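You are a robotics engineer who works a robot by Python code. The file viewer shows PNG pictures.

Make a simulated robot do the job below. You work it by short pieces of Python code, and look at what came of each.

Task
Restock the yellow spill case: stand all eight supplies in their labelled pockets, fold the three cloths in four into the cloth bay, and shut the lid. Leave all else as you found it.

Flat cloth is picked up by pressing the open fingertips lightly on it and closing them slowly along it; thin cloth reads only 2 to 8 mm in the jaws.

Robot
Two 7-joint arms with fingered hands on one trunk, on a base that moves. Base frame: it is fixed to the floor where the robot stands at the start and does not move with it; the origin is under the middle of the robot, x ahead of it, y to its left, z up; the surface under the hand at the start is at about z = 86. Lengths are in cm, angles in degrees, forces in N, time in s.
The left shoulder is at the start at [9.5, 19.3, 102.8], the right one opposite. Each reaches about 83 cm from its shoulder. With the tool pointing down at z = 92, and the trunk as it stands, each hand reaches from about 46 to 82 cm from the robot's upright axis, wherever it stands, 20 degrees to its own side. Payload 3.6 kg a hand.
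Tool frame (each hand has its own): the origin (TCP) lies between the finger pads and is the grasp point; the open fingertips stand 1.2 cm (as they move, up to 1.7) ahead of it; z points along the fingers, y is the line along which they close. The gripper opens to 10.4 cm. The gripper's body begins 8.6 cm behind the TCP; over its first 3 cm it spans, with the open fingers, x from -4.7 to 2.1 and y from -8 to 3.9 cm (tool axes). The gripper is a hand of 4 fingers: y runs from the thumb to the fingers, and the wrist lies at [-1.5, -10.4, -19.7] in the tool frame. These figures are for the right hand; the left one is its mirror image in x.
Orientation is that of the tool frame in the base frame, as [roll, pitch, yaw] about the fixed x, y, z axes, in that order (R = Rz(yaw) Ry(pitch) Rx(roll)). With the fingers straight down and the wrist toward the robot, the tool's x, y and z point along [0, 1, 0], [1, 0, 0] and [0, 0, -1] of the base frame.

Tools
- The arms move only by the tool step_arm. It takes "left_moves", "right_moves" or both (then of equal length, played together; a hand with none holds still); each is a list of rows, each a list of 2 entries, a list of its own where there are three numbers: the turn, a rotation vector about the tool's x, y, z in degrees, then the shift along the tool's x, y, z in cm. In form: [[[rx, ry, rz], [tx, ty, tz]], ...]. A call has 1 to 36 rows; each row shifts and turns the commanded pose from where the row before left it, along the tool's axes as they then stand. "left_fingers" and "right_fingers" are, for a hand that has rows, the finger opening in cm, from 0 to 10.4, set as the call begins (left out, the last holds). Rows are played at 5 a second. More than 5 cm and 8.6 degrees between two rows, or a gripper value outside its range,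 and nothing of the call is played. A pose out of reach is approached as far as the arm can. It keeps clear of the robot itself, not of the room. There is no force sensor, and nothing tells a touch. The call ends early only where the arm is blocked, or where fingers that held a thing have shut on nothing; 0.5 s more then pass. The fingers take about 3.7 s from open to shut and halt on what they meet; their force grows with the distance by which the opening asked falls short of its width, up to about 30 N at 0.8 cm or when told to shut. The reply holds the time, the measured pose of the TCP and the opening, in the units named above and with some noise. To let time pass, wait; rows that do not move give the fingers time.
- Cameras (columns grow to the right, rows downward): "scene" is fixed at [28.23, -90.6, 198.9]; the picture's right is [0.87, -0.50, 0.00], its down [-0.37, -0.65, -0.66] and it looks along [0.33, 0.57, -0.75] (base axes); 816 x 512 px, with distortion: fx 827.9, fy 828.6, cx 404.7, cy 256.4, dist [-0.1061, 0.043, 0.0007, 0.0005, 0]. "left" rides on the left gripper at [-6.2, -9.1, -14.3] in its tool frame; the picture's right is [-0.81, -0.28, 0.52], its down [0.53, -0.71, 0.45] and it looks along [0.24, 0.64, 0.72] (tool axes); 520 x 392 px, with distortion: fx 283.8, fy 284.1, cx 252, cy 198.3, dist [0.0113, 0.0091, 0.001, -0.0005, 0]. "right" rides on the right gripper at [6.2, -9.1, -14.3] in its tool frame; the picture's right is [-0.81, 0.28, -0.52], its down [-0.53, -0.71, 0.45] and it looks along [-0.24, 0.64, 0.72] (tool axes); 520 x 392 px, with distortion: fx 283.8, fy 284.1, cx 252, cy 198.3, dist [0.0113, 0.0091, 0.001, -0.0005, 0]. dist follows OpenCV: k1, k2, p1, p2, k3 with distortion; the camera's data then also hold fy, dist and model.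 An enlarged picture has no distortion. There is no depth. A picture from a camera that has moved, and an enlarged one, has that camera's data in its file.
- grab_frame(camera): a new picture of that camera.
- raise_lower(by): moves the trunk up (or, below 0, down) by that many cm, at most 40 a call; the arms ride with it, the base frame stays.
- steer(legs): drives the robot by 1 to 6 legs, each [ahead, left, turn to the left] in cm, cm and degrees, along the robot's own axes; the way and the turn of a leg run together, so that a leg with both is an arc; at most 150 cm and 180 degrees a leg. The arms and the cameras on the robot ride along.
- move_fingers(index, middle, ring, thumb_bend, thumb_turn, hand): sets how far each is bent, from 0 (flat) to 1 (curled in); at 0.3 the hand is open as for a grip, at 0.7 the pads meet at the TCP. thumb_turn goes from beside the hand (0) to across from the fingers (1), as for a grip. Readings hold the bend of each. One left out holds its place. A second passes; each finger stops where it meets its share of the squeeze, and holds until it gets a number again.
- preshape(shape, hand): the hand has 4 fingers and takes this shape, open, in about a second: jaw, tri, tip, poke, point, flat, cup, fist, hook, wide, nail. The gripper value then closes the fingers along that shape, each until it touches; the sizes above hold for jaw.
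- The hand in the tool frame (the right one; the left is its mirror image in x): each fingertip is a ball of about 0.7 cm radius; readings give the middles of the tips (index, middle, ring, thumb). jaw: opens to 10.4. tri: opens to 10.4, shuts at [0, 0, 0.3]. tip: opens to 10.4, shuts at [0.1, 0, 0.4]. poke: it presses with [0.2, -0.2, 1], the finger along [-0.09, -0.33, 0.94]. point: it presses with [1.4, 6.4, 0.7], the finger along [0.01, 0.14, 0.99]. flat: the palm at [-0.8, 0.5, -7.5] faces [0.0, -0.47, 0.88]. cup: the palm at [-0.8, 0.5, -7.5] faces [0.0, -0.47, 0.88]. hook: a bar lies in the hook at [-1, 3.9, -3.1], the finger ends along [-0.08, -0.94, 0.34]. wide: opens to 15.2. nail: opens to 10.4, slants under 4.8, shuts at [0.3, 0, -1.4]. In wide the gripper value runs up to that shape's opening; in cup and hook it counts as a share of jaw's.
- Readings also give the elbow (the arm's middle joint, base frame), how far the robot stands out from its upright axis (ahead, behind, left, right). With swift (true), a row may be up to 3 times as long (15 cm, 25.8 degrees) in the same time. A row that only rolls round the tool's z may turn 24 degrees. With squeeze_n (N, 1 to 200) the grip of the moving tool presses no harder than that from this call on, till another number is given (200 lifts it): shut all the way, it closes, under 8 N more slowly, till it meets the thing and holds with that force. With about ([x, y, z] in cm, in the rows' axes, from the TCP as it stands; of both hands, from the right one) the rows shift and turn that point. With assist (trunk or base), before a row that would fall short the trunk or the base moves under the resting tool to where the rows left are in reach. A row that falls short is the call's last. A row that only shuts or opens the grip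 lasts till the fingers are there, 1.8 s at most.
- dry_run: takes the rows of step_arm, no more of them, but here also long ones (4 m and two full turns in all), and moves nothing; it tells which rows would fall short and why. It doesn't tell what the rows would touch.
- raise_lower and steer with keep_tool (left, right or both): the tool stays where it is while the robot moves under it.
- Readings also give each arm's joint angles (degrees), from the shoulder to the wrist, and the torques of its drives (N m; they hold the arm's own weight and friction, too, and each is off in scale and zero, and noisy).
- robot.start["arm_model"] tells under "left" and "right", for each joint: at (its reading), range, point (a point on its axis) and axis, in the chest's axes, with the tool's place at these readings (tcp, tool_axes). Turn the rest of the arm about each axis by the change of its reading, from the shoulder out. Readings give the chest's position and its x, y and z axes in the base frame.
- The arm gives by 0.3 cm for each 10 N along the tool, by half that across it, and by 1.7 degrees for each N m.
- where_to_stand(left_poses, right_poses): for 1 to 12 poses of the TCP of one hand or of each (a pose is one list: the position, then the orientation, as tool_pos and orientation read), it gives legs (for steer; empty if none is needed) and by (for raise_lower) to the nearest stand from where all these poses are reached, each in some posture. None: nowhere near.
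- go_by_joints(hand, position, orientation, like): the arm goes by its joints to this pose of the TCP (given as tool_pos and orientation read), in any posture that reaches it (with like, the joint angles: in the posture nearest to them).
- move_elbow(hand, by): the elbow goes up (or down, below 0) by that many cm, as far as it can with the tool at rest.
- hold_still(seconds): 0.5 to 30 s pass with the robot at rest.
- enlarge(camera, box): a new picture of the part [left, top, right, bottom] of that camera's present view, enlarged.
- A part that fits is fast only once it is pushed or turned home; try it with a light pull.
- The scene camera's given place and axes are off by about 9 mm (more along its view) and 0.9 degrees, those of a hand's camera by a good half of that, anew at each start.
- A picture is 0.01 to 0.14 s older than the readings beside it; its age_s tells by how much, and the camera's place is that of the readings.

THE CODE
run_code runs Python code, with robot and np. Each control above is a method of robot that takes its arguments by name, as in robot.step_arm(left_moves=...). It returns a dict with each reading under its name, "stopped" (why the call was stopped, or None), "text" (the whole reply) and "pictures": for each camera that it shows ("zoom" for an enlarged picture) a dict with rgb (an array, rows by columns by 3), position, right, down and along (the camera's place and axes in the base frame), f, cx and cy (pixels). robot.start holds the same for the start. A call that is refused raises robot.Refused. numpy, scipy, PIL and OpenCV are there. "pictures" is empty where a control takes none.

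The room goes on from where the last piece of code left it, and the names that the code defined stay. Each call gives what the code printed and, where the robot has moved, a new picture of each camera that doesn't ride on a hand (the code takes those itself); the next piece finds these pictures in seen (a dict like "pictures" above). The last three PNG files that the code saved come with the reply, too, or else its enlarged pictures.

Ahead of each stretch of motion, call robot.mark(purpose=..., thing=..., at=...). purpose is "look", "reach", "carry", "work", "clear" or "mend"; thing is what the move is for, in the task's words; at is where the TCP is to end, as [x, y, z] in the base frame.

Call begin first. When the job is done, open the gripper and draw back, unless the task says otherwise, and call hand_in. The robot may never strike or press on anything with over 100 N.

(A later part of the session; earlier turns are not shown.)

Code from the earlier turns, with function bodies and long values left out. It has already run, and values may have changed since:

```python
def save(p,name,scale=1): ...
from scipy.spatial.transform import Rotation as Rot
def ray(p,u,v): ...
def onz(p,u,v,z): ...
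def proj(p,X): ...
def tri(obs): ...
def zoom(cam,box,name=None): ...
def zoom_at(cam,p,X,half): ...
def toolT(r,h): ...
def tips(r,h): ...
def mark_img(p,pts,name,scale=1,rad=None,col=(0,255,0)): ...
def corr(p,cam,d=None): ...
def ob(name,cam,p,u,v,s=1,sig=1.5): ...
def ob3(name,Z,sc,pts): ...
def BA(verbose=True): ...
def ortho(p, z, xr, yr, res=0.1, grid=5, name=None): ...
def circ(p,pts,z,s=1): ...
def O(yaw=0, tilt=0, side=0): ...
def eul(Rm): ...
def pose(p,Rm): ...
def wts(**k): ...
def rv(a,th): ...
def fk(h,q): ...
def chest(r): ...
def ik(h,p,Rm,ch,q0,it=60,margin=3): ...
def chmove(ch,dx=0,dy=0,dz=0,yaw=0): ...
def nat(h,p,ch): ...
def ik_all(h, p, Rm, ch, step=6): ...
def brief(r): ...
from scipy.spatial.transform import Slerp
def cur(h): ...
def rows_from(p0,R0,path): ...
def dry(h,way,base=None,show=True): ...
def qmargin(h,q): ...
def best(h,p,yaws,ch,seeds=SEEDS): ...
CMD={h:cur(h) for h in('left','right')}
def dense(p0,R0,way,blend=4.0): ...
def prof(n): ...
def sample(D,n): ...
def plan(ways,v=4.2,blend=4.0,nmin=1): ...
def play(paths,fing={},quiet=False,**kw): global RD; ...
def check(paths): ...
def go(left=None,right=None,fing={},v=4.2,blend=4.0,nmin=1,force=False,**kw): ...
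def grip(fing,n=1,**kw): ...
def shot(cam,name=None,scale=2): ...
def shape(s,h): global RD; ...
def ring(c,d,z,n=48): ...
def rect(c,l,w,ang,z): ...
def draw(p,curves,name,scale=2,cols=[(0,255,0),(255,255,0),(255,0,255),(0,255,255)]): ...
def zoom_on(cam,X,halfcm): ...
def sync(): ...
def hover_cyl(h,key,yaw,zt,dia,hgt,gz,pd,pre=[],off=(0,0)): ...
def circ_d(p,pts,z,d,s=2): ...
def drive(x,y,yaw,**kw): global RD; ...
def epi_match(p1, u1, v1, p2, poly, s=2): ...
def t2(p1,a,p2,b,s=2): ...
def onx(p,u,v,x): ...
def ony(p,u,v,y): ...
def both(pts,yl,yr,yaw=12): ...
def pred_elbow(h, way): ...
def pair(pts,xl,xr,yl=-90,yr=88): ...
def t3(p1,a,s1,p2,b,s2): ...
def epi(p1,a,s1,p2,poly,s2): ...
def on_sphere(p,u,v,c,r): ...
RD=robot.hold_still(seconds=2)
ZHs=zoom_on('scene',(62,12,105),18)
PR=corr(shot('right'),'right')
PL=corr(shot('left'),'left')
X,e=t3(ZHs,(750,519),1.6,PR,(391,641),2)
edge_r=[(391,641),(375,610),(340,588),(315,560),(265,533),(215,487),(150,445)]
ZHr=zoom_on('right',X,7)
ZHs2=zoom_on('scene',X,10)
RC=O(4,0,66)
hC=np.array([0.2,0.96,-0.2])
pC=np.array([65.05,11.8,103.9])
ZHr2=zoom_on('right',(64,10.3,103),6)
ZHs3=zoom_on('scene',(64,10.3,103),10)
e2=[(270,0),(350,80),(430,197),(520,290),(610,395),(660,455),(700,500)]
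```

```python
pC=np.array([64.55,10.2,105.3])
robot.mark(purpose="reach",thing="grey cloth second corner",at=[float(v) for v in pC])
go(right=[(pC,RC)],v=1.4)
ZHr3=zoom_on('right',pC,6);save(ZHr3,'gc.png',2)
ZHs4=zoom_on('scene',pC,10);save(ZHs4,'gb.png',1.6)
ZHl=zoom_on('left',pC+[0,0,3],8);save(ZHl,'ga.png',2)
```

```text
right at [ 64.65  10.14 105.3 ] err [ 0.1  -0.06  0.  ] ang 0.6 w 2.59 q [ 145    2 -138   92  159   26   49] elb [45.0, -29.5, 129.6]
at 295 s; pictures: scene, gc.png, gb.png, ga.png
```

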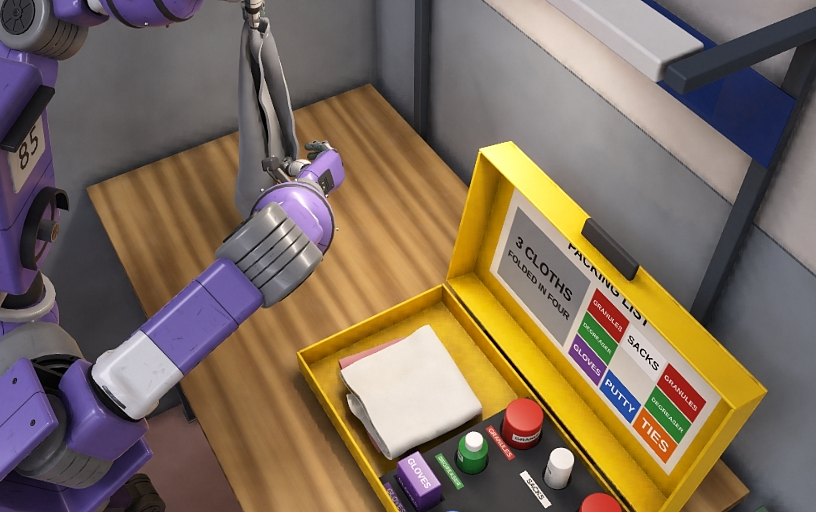

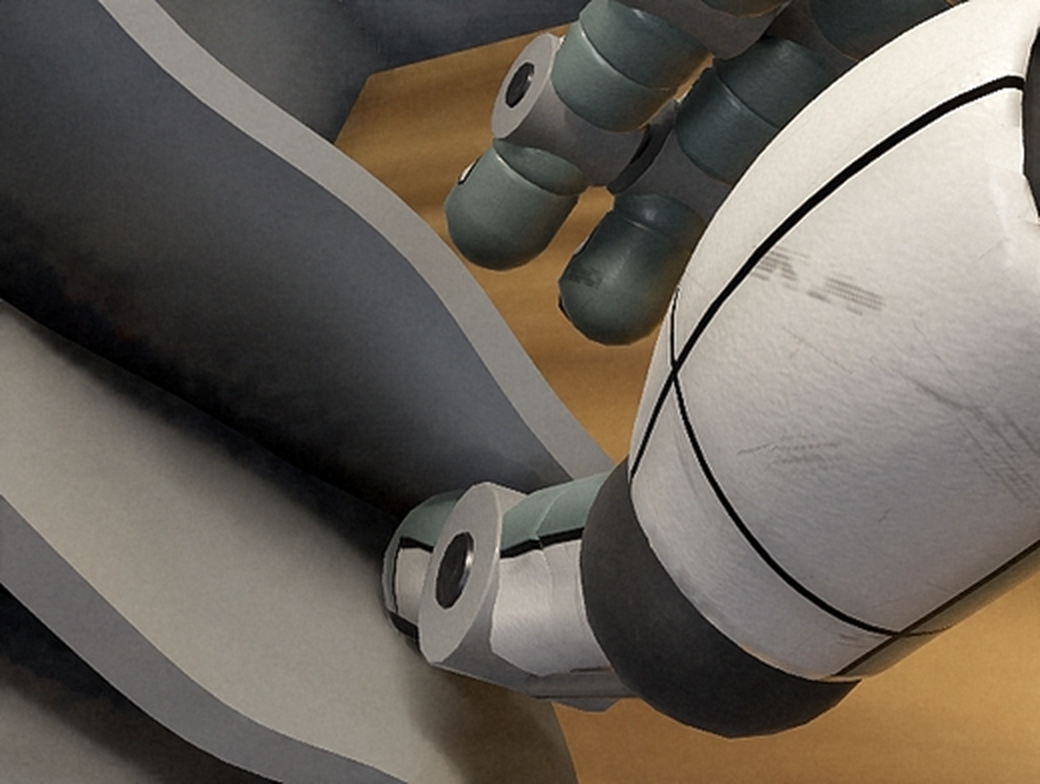

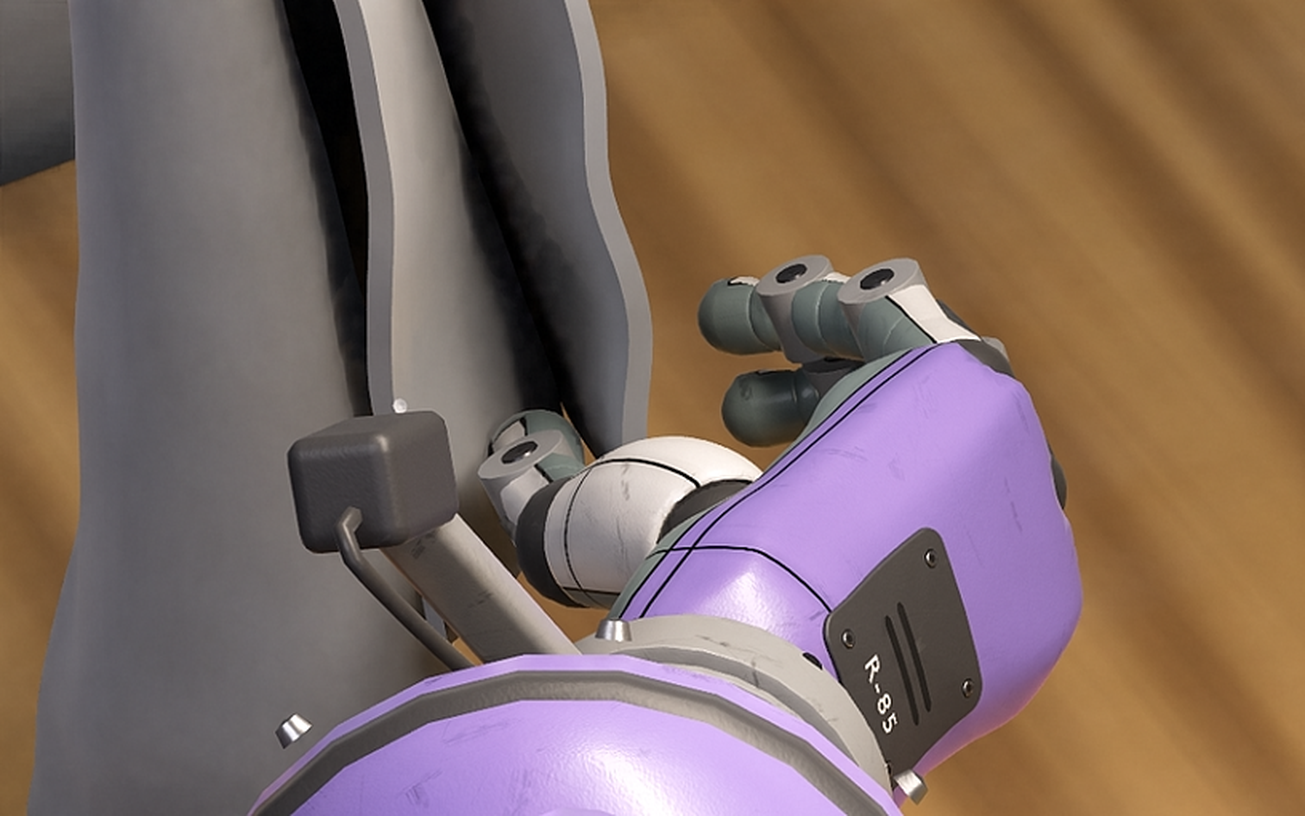

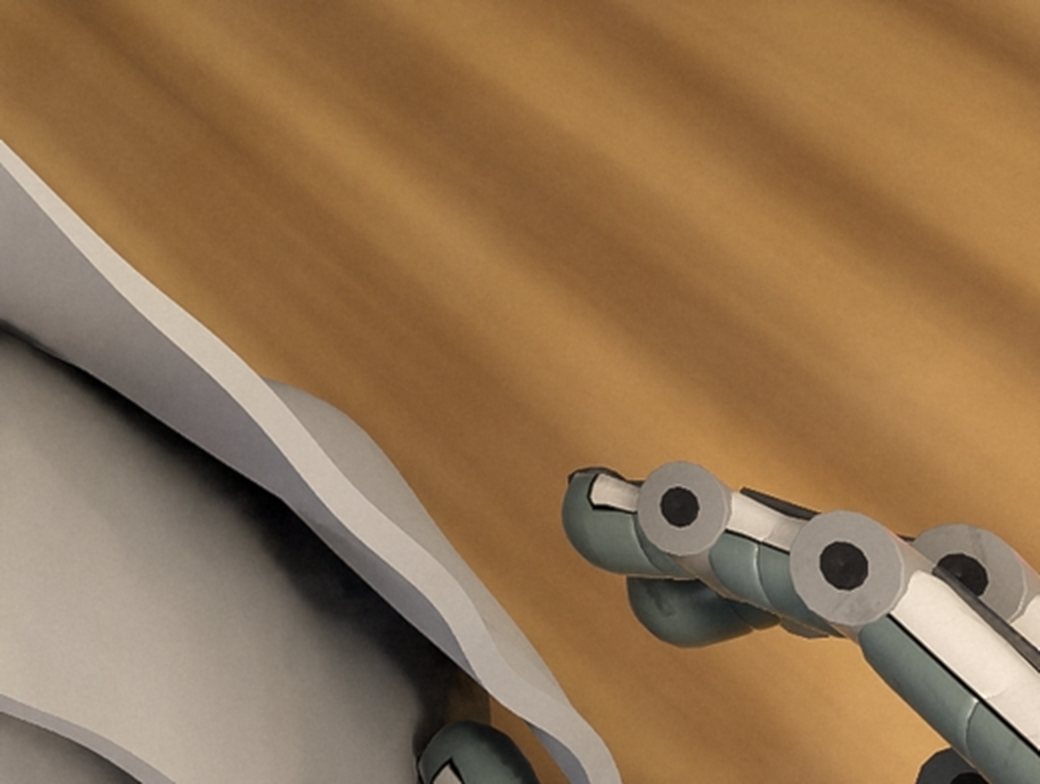

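```python
el=[(130,290),(270,405),(340,505),(440,590),(480,670),(560,725),(605,780),(620,830)]
p0,R0=cur('right')
for a in [(200,80),(330,165),(440,275),(510,370),(590,470)]:
    X=epi(ZHr3,a,2,ZHl,el,2);print(a,X[:2],X[2],(X[1]-p0)@R0)
print(proj(ZHl,tips(RD,'right'))*2, proj(ZHr3,tips(RD,'right'))*2)
print(RD['right_fingertips'])
```

```text
(200, 80) (0.0, array([ 63.49,   9.04, 111.41])) [486.67 674.58] [ 5.18 -1.24 -3.4 ]
(330, 165) (0.0, array([ 63.67,   8.75, 110.03])) [540.   711.25] [ 3.79 -1.08 -3.11]
(440, 275) (0.0, array([ 63.73,   8.74, 108.34])) [573.12 741.04] [ 2.24 -1.02 -2.45]
(510, 370) (0.0, array([ 63.71,   8.92, 106.81])) [586.25 757.08] [ 0.92 -1.01 -1.67]
(590, 470) (0.0, array([ 63.69,   9.07, 104.99])) [605. 780.] [-0.7  -1.02 -0.8 ]
[[ 607.89  515.78]
 [ 670.38  584.64]
 [ 976.64 1091.4 ]
 [ 484.08  766.34]] [[ 498.7   218.19]
 [ 611.19  295.33]
 [1041.05  385.72]
 [ 461.86  559.66]]
[[0.89, 2.1, 0.38], [-0.92, 2.05, 0.42], [-2.43, -0.71, -5.49], [-0.04, -2.17, 0.23]]
at 295 s; pictures: none, as the robot has not moved
```

```python
grip({'right':0},squeeze_n=25)
print(RD['right_fingertips'])
save(zoom_on('right',pC,6),'gc.png',2)
save(zoom_on('scene',pC,10),'gb.png',1.6)
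```

```text
right at [ 64.64  10.15 105.31] err [ 0.09 -0.05  0.01] ang 0.6 w 0.0 q [ 145    2 -138   92  159   26   49] elb [45.0, -29.5, 129.71]
[[1.08, 0.1, 0.44], [-0.8, 0.57, 0.49], [-2.49, -0.7, -6.0], [-0.14, -0.93, 0.38]]
at 298 s; pictures: scene, gc.png, gb.png
```

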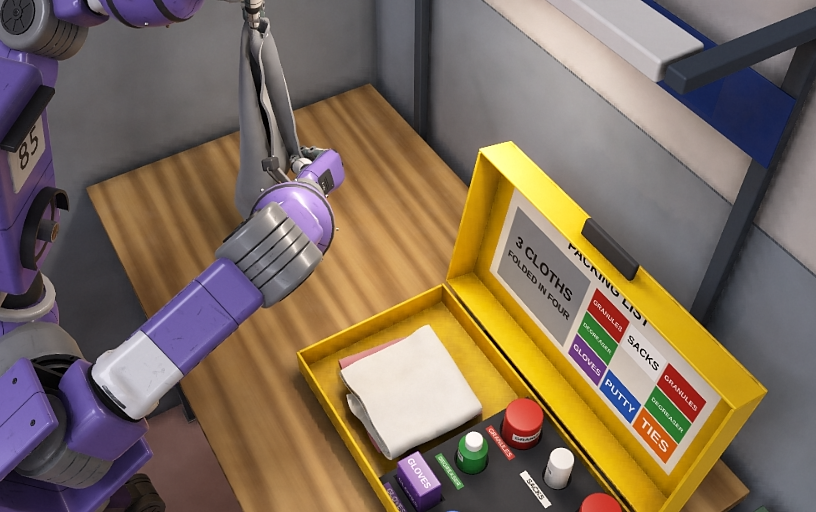

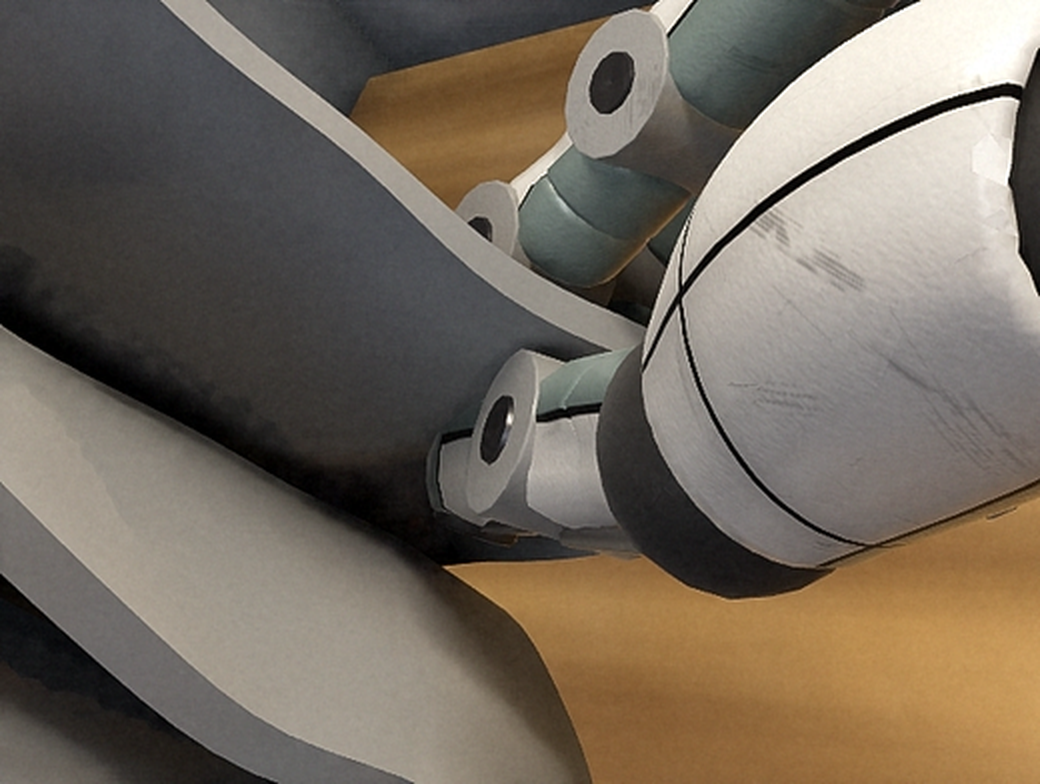

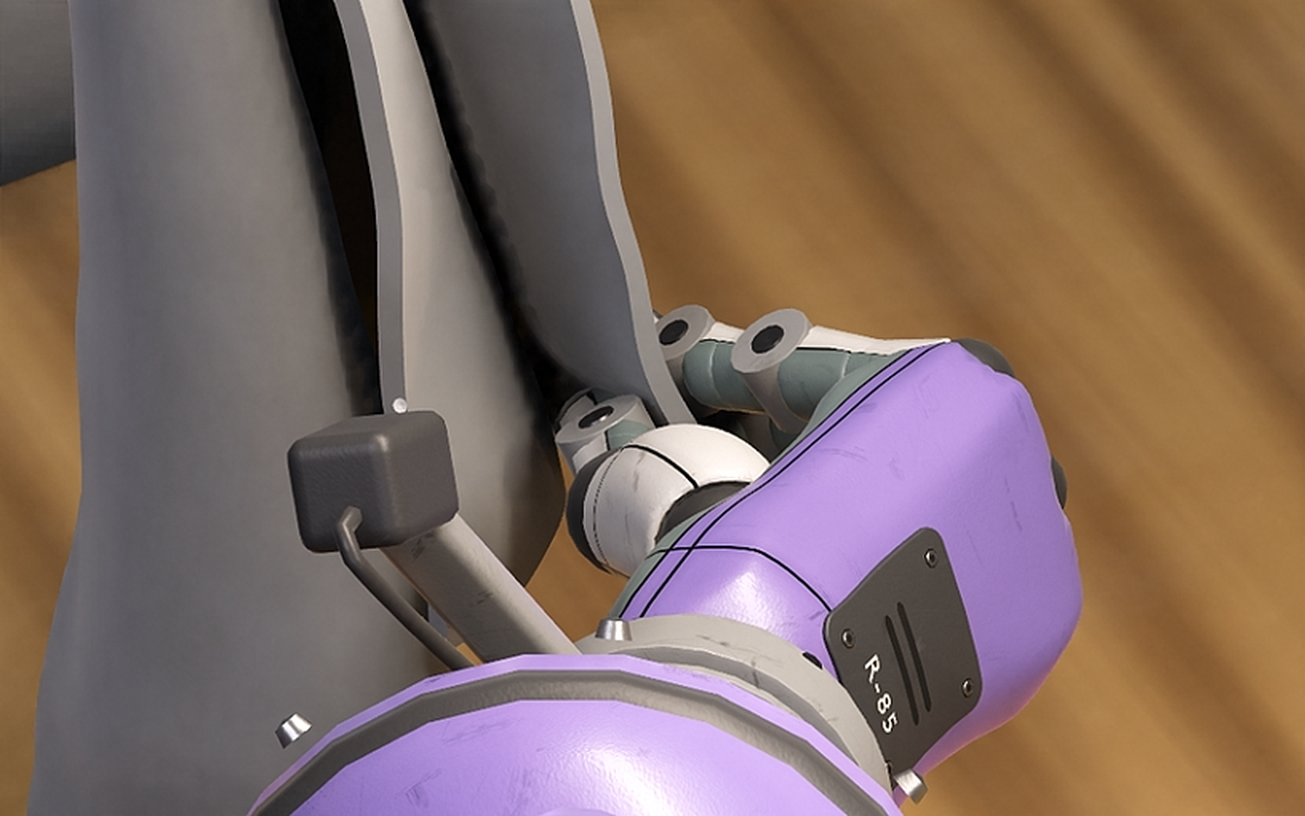

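```python
pl0,Rl0=CMD['left'];pr0,Rr0=CMD['right']
pl1=np.array([53,17,122.]);pr1=np.array([53,-10.2,121.5]);Rr1=O(12,10)
N=22;PLs=[];PRs=[]
d0=pr0-pl0;d1=pr1-pl1
sl=Slerp([0,1],Rot.from_matrix([Rr0,Rr1]))
for i in range(1,N+1):
    s=i/N;s=s*s*(3-2*s)*0.6+0.4*s
    pl_=pl0+(pl1-pl0)*np.array([s,s,s**1.6])
    d=d0*(1-s)+d1*s;d=d/np.linalg.norm(d)*(np.linalg.norm(d0)*(1-s)+np.linalg.norm(d1)*s-2.0*np.sin(np.pi*s))
    PLs.append((pl_,O(70-125*s,15-5*s)));PRs.append((pl_+d,sl(s).as_matrix()))
paths={'left':PLs,'right':PRs}
print(check(paths));print(pred_elbow('left',PLs))
print([round(float(np.degrees(Rot.from_matrix(PLs[i][1].T@PLs[i+1][1]).magnitude())),1) for i in range(N-1)])
print(np.round([p for p,_ in PRs],1)[::3])
```

```text
DRY: right hand would fall short: row 8, 10, 11, 12, 13, 14, 15, 16, 17, 18, 19, 20, 21, 22 (row 8: joint 3, 5 at its end (1 is at the shoulder); short by 1.9 cm and 5.0 degrees; another posture of the arm reaches the last pose; with assist the robot looks for a place from which the rows are in reach)
left fingertips at the last pose, as now bent (base frame): [[52.7, 16.1, 121.5], [54.1, 17.2, 121.6], [54.3, 19.8, 128.4], [52.6, 18.0, 121.4]]
right fingertips at the last pose, as now bent (base frame): [[53.0, -9.2, 121.1], [53.8, -11.0, 121.0], [52.1, -13.0, 127.9], [52.3, -10.5, 120.9]]
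False
[17.9 19.  20.2 21.6 23.1 24.7 26.2 27.7 29.2 30.4 31.6 32.5 33.2 33.8
 34.2 34.5 34.6 34.7 34.8 34.8 34.8 34.7]
[3.6, 4.3, 5.0, 5.6, 6.1, 6.5, 6.9, 7.1, 7.3, 7.4, 7.4, 7.3, 7.1, 6.9, 6.5, 6.1, 5.6, 5.0, 4.3, 3.6, 2.7]
[[ 64.3   9.7 105.5]
 [ 63.4   7.2 106.3]
 [ 61.9   3.1 107.9]
 [ 59.9  -2.  110.6]
 [ 57.7  -6.3 114.6]
 [ 55.6  -8.8 118.2]
 [ 54.   -9.9 120.5]
 [ 53.  -10.2 121.5]]
at 299 s; pictures: scene
```

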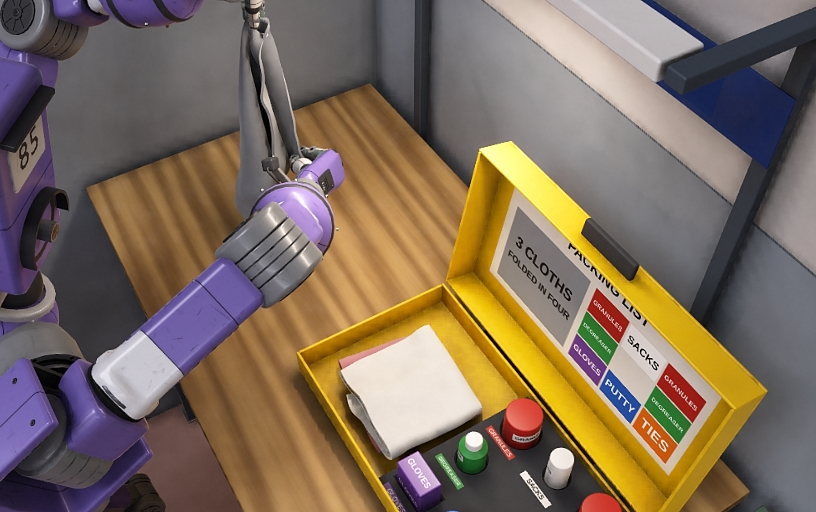

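```python
def mk(keys,ts,N=26):
    PLs=[];PRs=[]
    sl=Slerp(ts,Rot.from_matrix(keys))
    for i in range(1,N+1):
        s=i/N;s=s*s*(3-2*s)*0.6+0.4*s
        pl_=pl0+(pl1-pl0)*np.array([s*s,s,s**1.6])
        d=d0*(1-s)+d1*s;d=d/np.linalg.norm(d)*(np.linalg.norm(d0)*(1-s)+np.linalg.norm(d1)*s-2.0*np.sin(np.pi*s))
        PLs.append((pl_,O(70-125*s,15-5*s)));PRs.append((pl_+d,sl(min(s,1)).as_matrix()))
    return {'left':PLs,'right':PRs}
for keys,ts in [([Rr0,O(30,0,62),O(30,5,35),Rr1],[0,.25,.6,1]),([Rr0,O(42,0,62),O(35,5,35),Rr1],[0,.3,.62,1]),([Rr0,O(25,0,70),O(42,0,55),O(30,5,25),Rr1],[0,.2,.42,.72,1])]:
    paths=mk(keys,ts);print(check(paths))
    q=np.array(RD['right_joint angles']);o=[]
    for p_,R_2 in paths['right']:
        q,e,_=ik('right',p_,R_2,chest(RD),q,it=12);o.append(np.round(q).astype(int))
    print(np.array(o)[::4])
```

```text
True
[[ 144    5 -136   92  155   23   49]
 [ 130   19 -115   87  126   -1   51]
 [ 114   28  -84   84  115  -33   36]
 [ 123   36  -84   97  101  -42   48]
 [ 133   40  -81  108   88  -59   62]
 [ 142   35  -78  114   81  -79   74]
 [ 147   29  -77  116   79  -93   80]]
True
[[ 144    5 -135   91  154   22   49]
 [ 122   22 -103   84  120  -10   48]
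 [ 106   20  -69   68  124  -53   16]
 [ 113   33  -71   89  106  -52   34]
 [ 126   39  -72  105   90  -62   53]
 [ 137   35  -73  113   80  -81   70]
 [ 145   29  -75  116   78  -95   79]]
True
[[ 143    5 -135   92  155   23   49]
 [ 123   22 -107   86  121   -3   51]
 [ 106   26  -73   80  118  -40   29]
 [ 113   31  -70   86  109  -55   32]
 [ 126   38  -72  104   91  -63   52]
 [ 137   35  -73  113   81  -81   70]
 [ 145   29  -75  116   78  -95   79]]
at 299 s; pictures: scene
```

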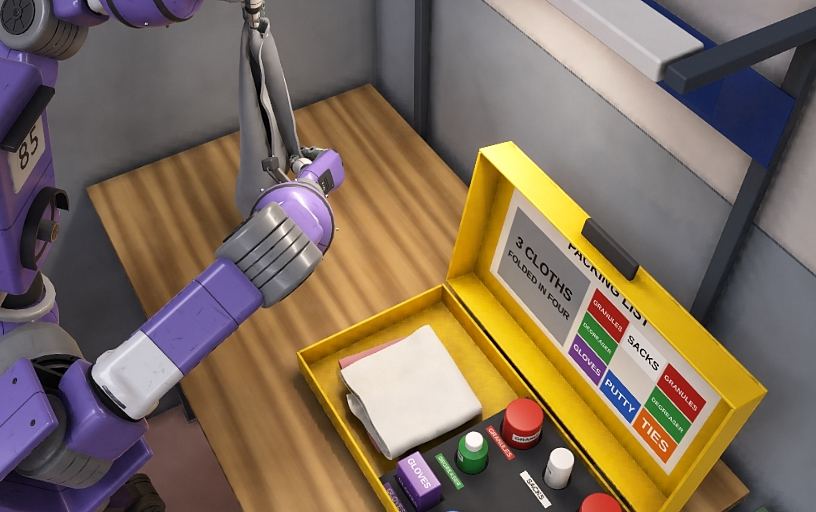

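```python
paths=mk([Rr0,O(32,0,62),O(30,5,35),Rr1],[0,.25,.6,1],N=24)
assert check(paths)
robot.mark(purpose="work",thing="grey cloth: spread it between both hands",at=[53,-10.2,121.5])
play(paths)
RD=robot.hold_still(seconds=1)
print(RD['left_fingertips'],RD['right_fingertips'])
ZHs=zoom_on('scene',(53,4,105),28);save(ZHs,'gb.png',1.6)
PR=corr(shot('right'),'right');save(PR,'gc.png',2)
PL=corr(shot('left'),'left');save(PL,'ga.png',2)
```

```text
left at [ 53.12  16.89 122.01] err [ 0.12 -0.11  0.01] ang 1.0 w 0.0 q [133  68 -68  90 123 -85 -27] elb [24.0, 34.7, 122.1]
right at [ 53.07 -10.14 121.49] err [ 0.07  0.06 -0.01] ang 0.6 w 0.0 q [157  29 -88 116  84 -87  82] elb [39.6, -43.1, 135.6]
[[-0.93, 0.65, 0.45], [0.86, 0.44, 0.43], [2.53, -0.42, -6.58], [-0.11, -1.09, 0.48]] [[1.08, 0.1, 0.44], [-0.8, 0.57, 0.49], [-2.45, -0.36, -6.65], [-0.06, -0.79, 0.38]]
at 306 s; pictures: scene, gb.png, gc.png, ga.png
```

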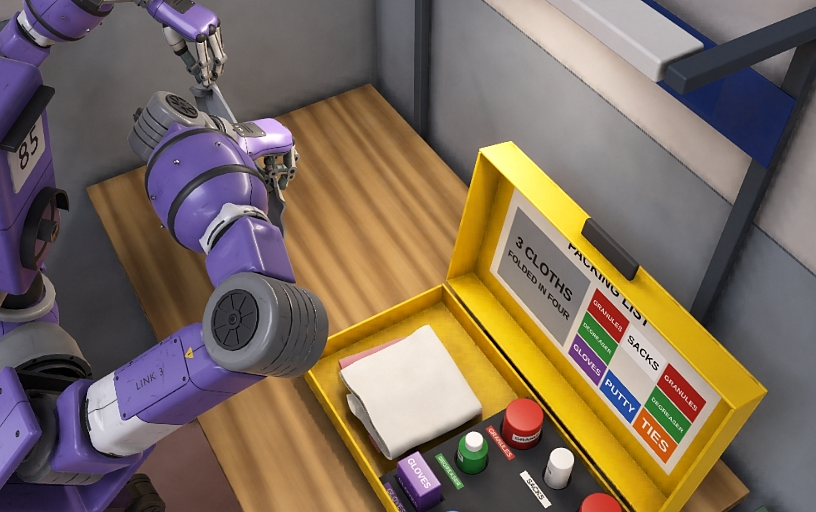

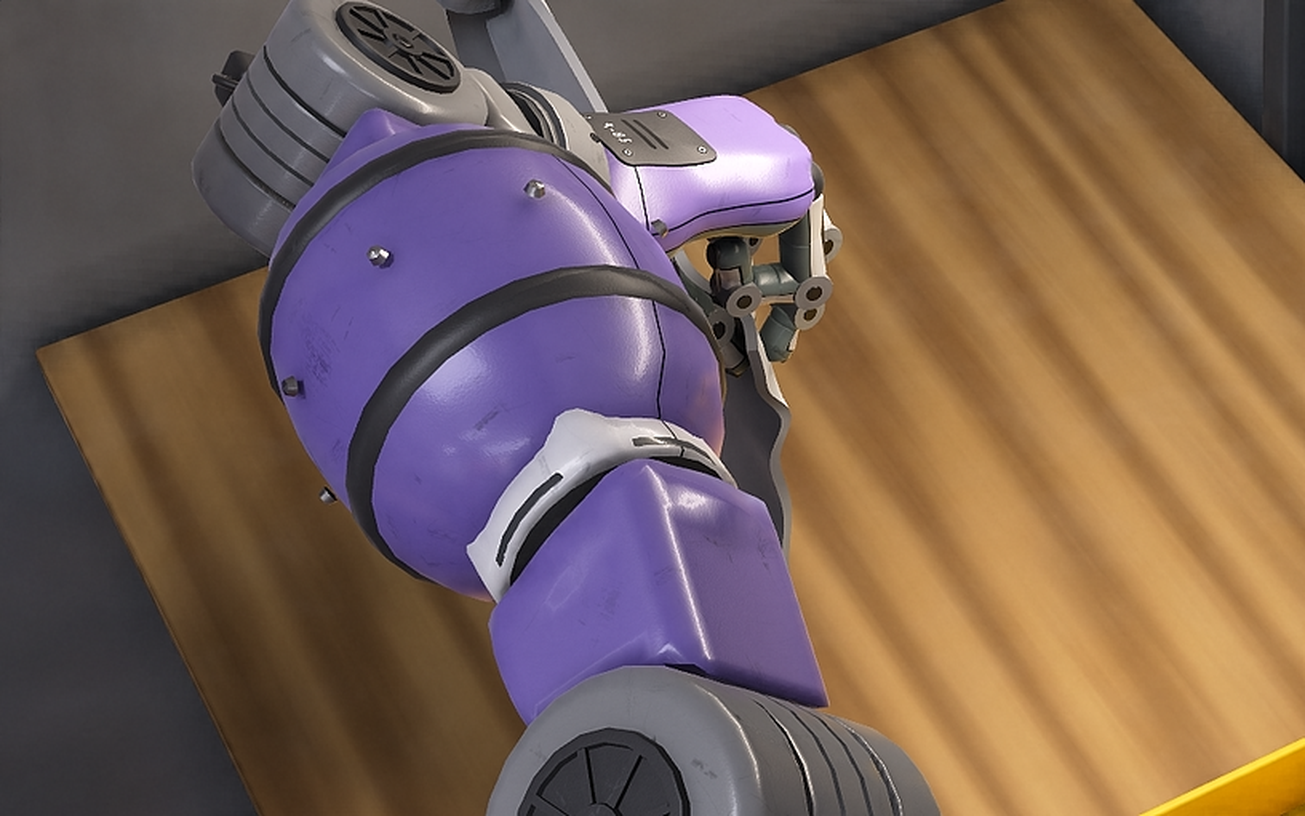

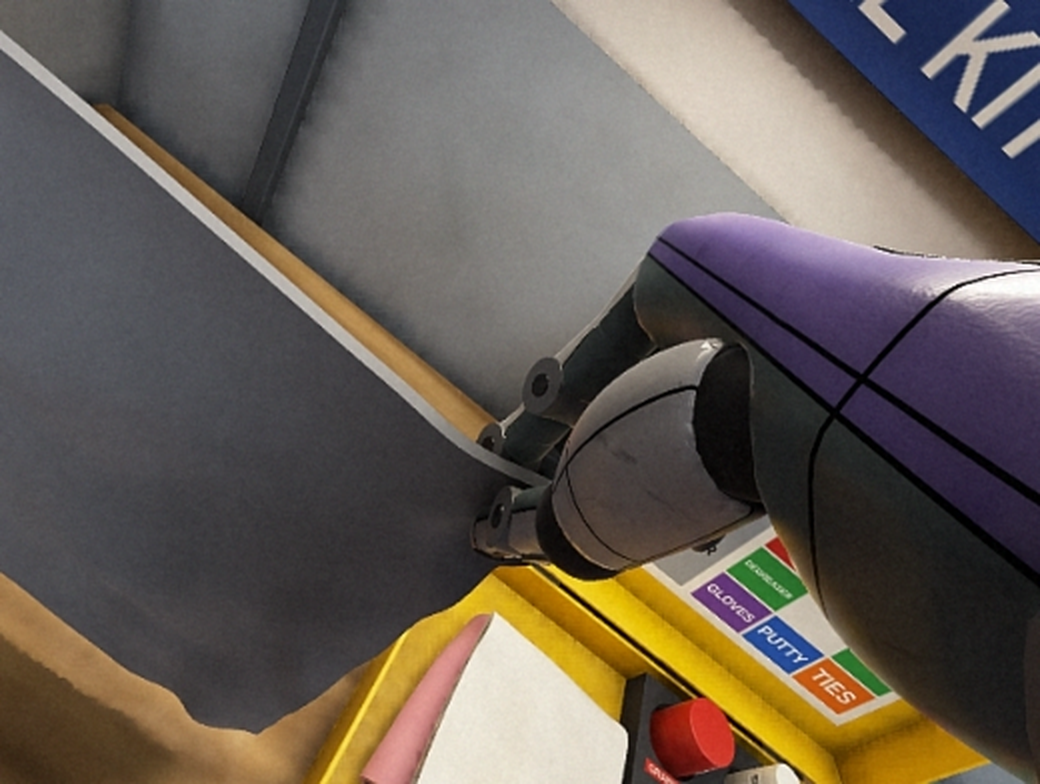

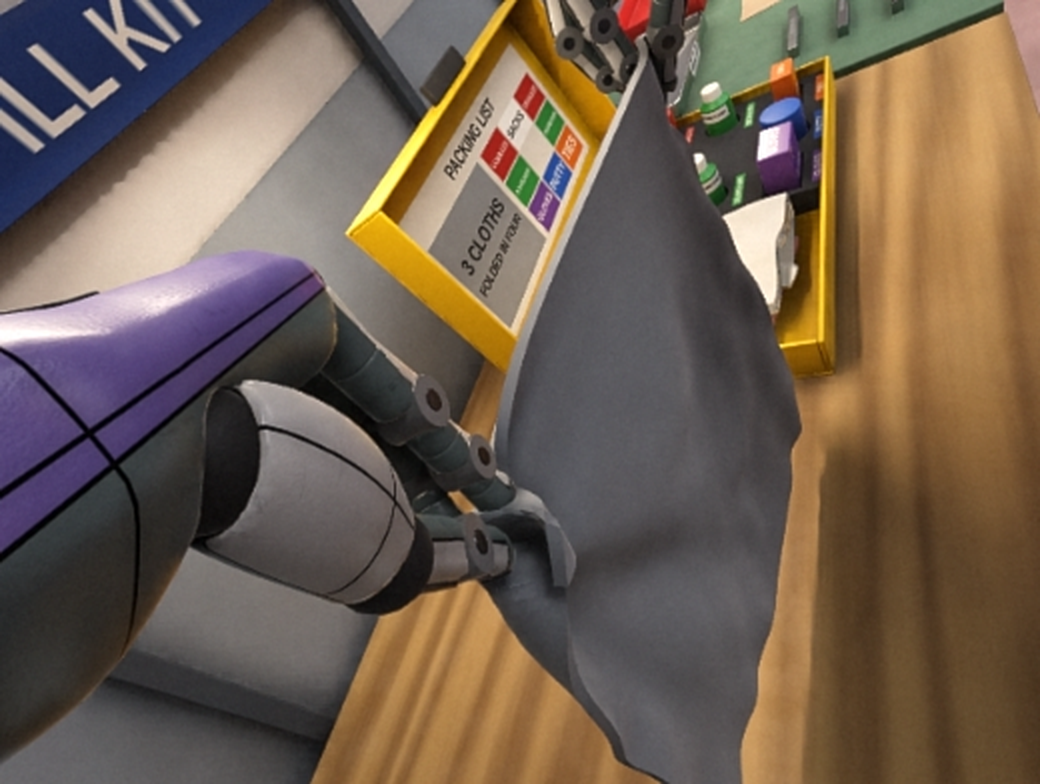

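```python
print(t3(PR,(255,735),2,PL,(800,430),2))
ZHl=zoom('left',[260,200,516,392]);save(ZHl,'ga.png',2)
def lay(pts,yl=17,yr=-10.2):
    return dict(left=[((x,yl,z),O(a,t)) for x,z,a,t in pts],right=[((x,yr,z),O(12,min(t,14),-min(10,max(0,(x-70)*1.3)))) for x,z,a,t in pts])
W=lay([(48,120,-52,8),(48,118.6,-52,8),(56,114.8,-52,10),(63.5,109,-48,12),(70.5,102.5,-42,14),(77.5,97,-35,16)])
paths=plan(W,3.2,2.0);print(check(paths),len(paths['left']));print(pred_elbow('left',W['left']))
```

```text
(array([ 54.31, -12.01,  84.19]), 0.93)
True 16
[36.2 36.4 35.2 33.5 30.9 26. ]
at 309 s; pictures: scene, ga.png
```

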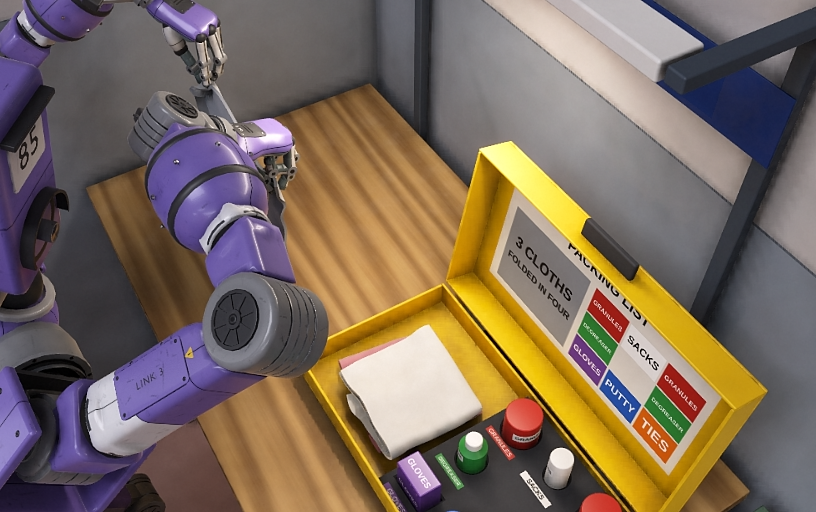

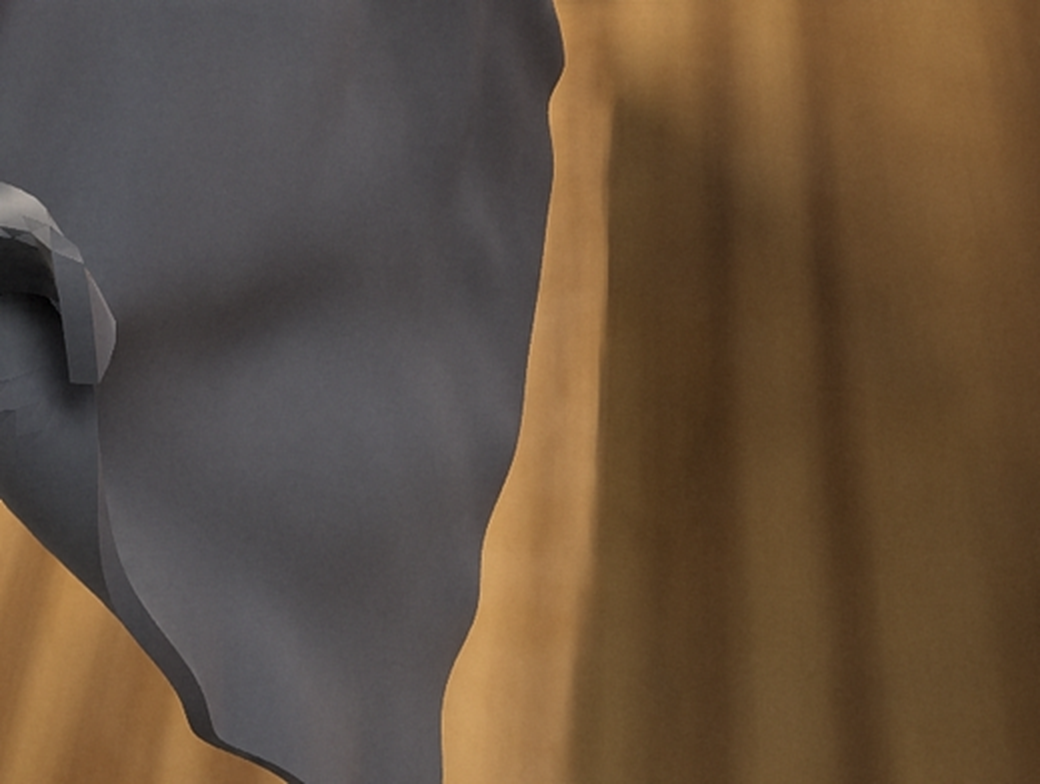

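```python
robot.mark(purpose="work",thing="grey cloth: lay it out on the table",at=[77.5,17,97])
go(**W,v=3.2,blend=2.0)
print(RD['left_fingertips'],RD['right_fingertips'])
PS=corr(shot('scene'),'scene')
ZHs=zoom_on('scene',(62,3,88),26);save(ZHs,'gb.png',1.6)
PR=corr(shot('right'),'right');save(PR,'gc.png',2)
PL=corr(shot('left'),'left');save(PL,'ga.png',2)
```

```text
left at [77.65 16.74 96.97] err [ 0.15 -0.26 -0.03] ang 0.7 w 0.0 q [108  40 -76  48 116 -48 -47] elb [37.0, 25.6, 113.4]
right at [ 77.43 -10.08  97.07] err [-0.07  0.12  0.07] ang 0.7 w 0.0 q [ 124   15 -106   76   47  -60   71] elb [47.6, -35.4, 119.5]
[[-0.91, 0.47, 0.46], [0.86, 0.44, 0.43], [2.53, -0.42, -6.58], [-0.11, -1.09, 0.48]] [[1.08, 0.1, 0.44], [-0.8, 0.57, 0.49], [-2.45, -0.36, -6.65], [-0.06, -0.79, 0.38]]
at 313 s; pictures: scene, gb.png, gc.png, ga.png
```

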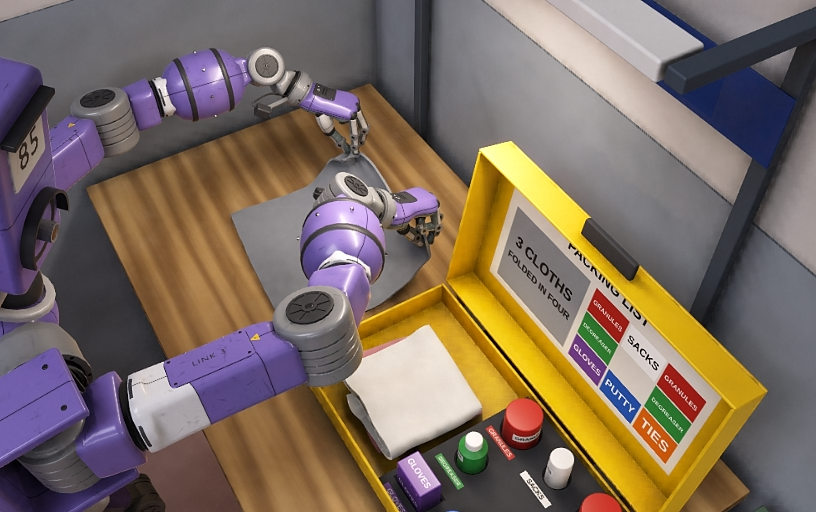

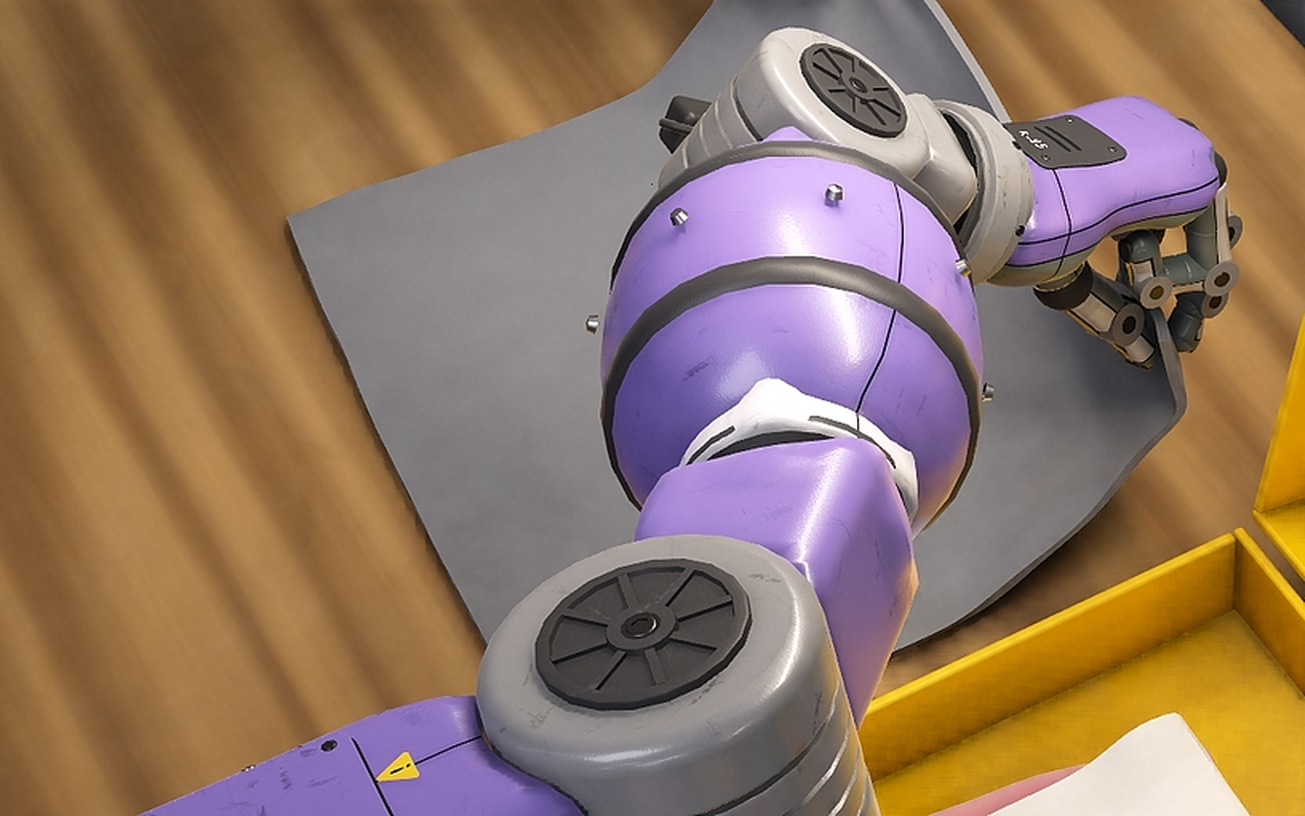

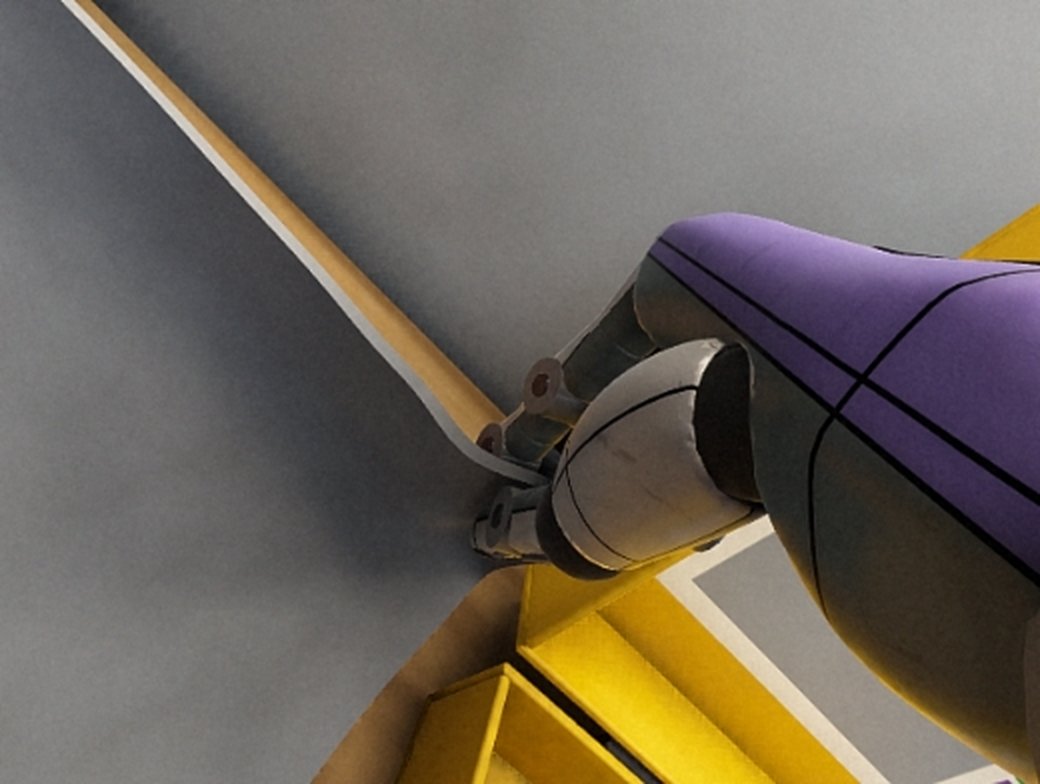

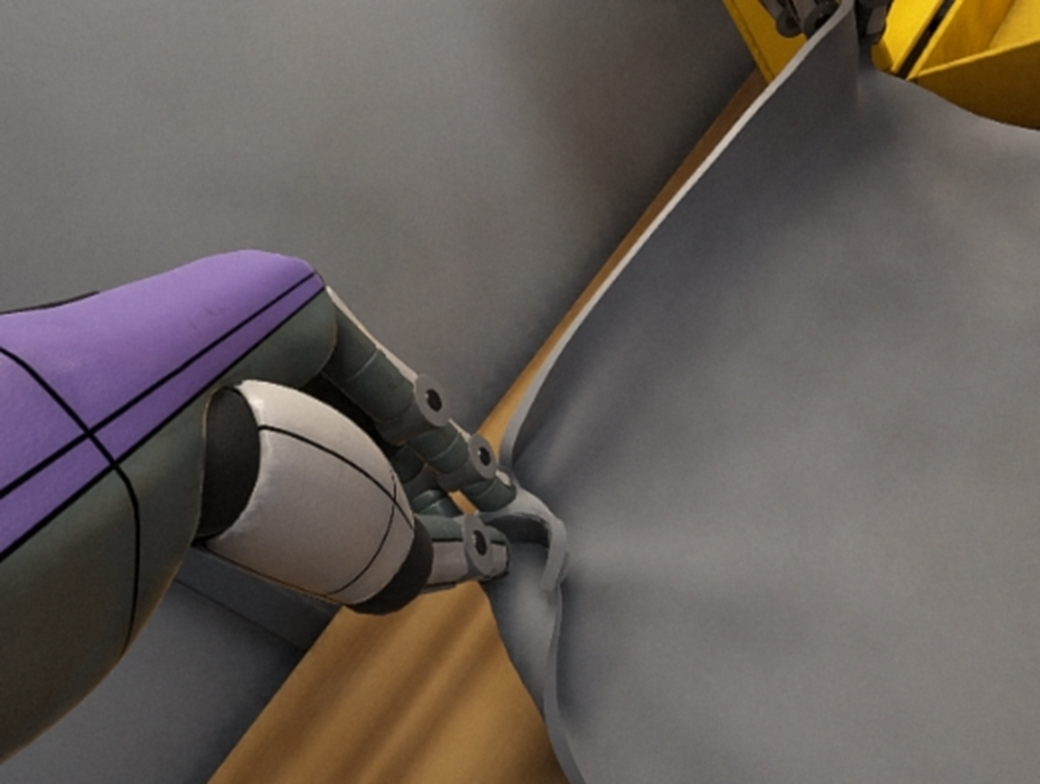

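```python
for a in [(288,217),(345,355),(405,485),(485,640),(450,160),(620,98),(900,643),(960,615)]: print(a,onz(ZHs,a[0]/1.6,a[1]/1.6,86.42))
for a in [(312,782),(360,720)]: print(a,onz(PR,a[0]/2,a[1]/2,86.42))
ortho(ZHs,86.42,(42,85),(-20,26),res=0.05,grid=5,name='gb.png');
print(np.round(W['left'][-1][0],1))
```

```text
(288, 217) [53.37 22.1  86.42]
(345, 355) [52.47 13.42 86.42]
(405, 485) [51.88  5.64 86.42]
(485, 640) [51.52 -3.19 86.42]
(450, 160) [60.78 21.88 86.42]
(620, 98) [68.85 21.78 86.42]
(900, 643) [ 65.43 -11.24  86.42]
(960, 615) [ 68.1  -11.17  86.42]
(312, 782) [ 72.75 -12.98  86.42]
(360, 720) [ 75.23 -13.55  86.42]
[77.5 17.  97. ]
at 313 s; pictures: gb.png
```

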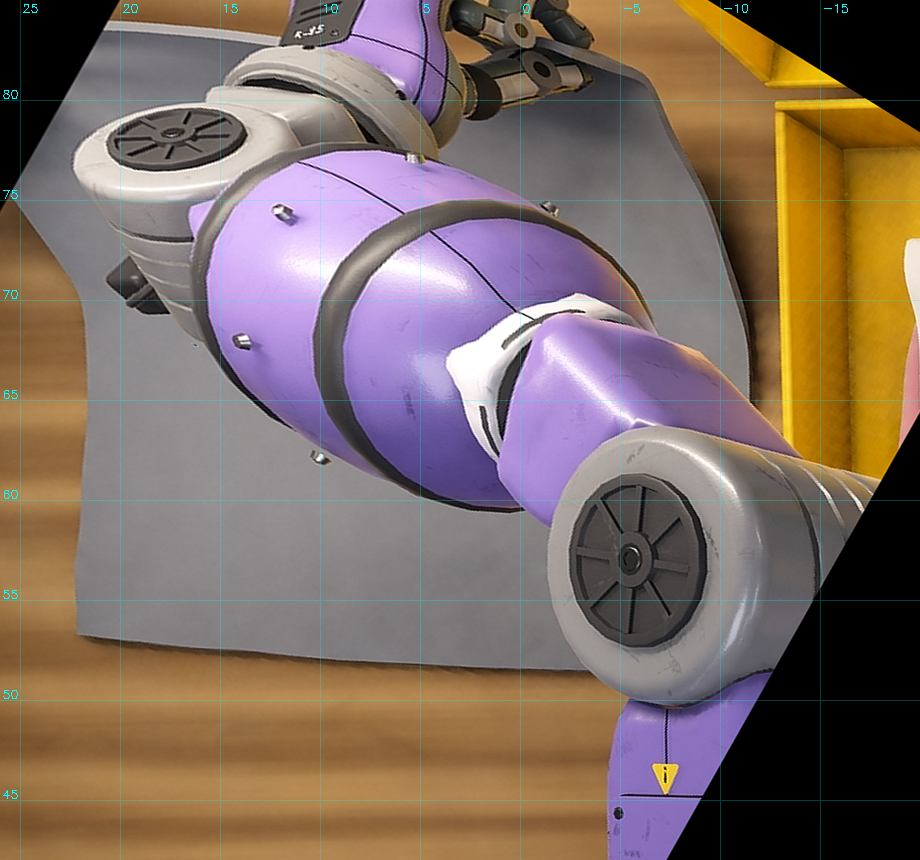

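```python
wl=[((76,17.3,96.6),O(-38,15)),((70.5,17.8,97.3),O(-50,10)),((62,18.3,93.3),O(-66,5))]
wr=[((75,-9.8,96.6),O(12,14,-8)),((68.5,-9.3,97.3),O(10,14,-3)),((59,-8.8,93.3),O(8,15))]
print(pred_elbow('left',wl+[((55.7,18.3,88.3),O(-75,3))]))
robot.mark(purpose="work",thing="grey cloth: first fold",at=[55.7,18.3,88.3])
go(left=wl,right=wr,v=3.0,blend=2.5)
PR=corr(shot('right'),'right');save(PR,'gc.png',2)
PL=corr(shot('left'),'left');save(PL,'ga.png',2)
ZHs=zoom_on('scene',(60,5,88),24);save(ZHs,'gb.png',1.6)
```

```text
[26.8 29.1 32.1 33.9]
left at [62.12 18.08 93.35] err [ 0.12 -0.22  0.05] ang 0.8 w 0.0 q [104  58 -77  73 121 -67 -65] elb [29.6, 32.0, 113.2]
right at [59.01 -8.64 93.45] err [0.01 0.16 0.15] ang 0.3 w 0.0 q [ 121   23 -108  120   32  -83  105] elb [46.9, -39.8, 118.0]
at 315 s; pictures: scene, gc.png, ga.png, gb.png
```

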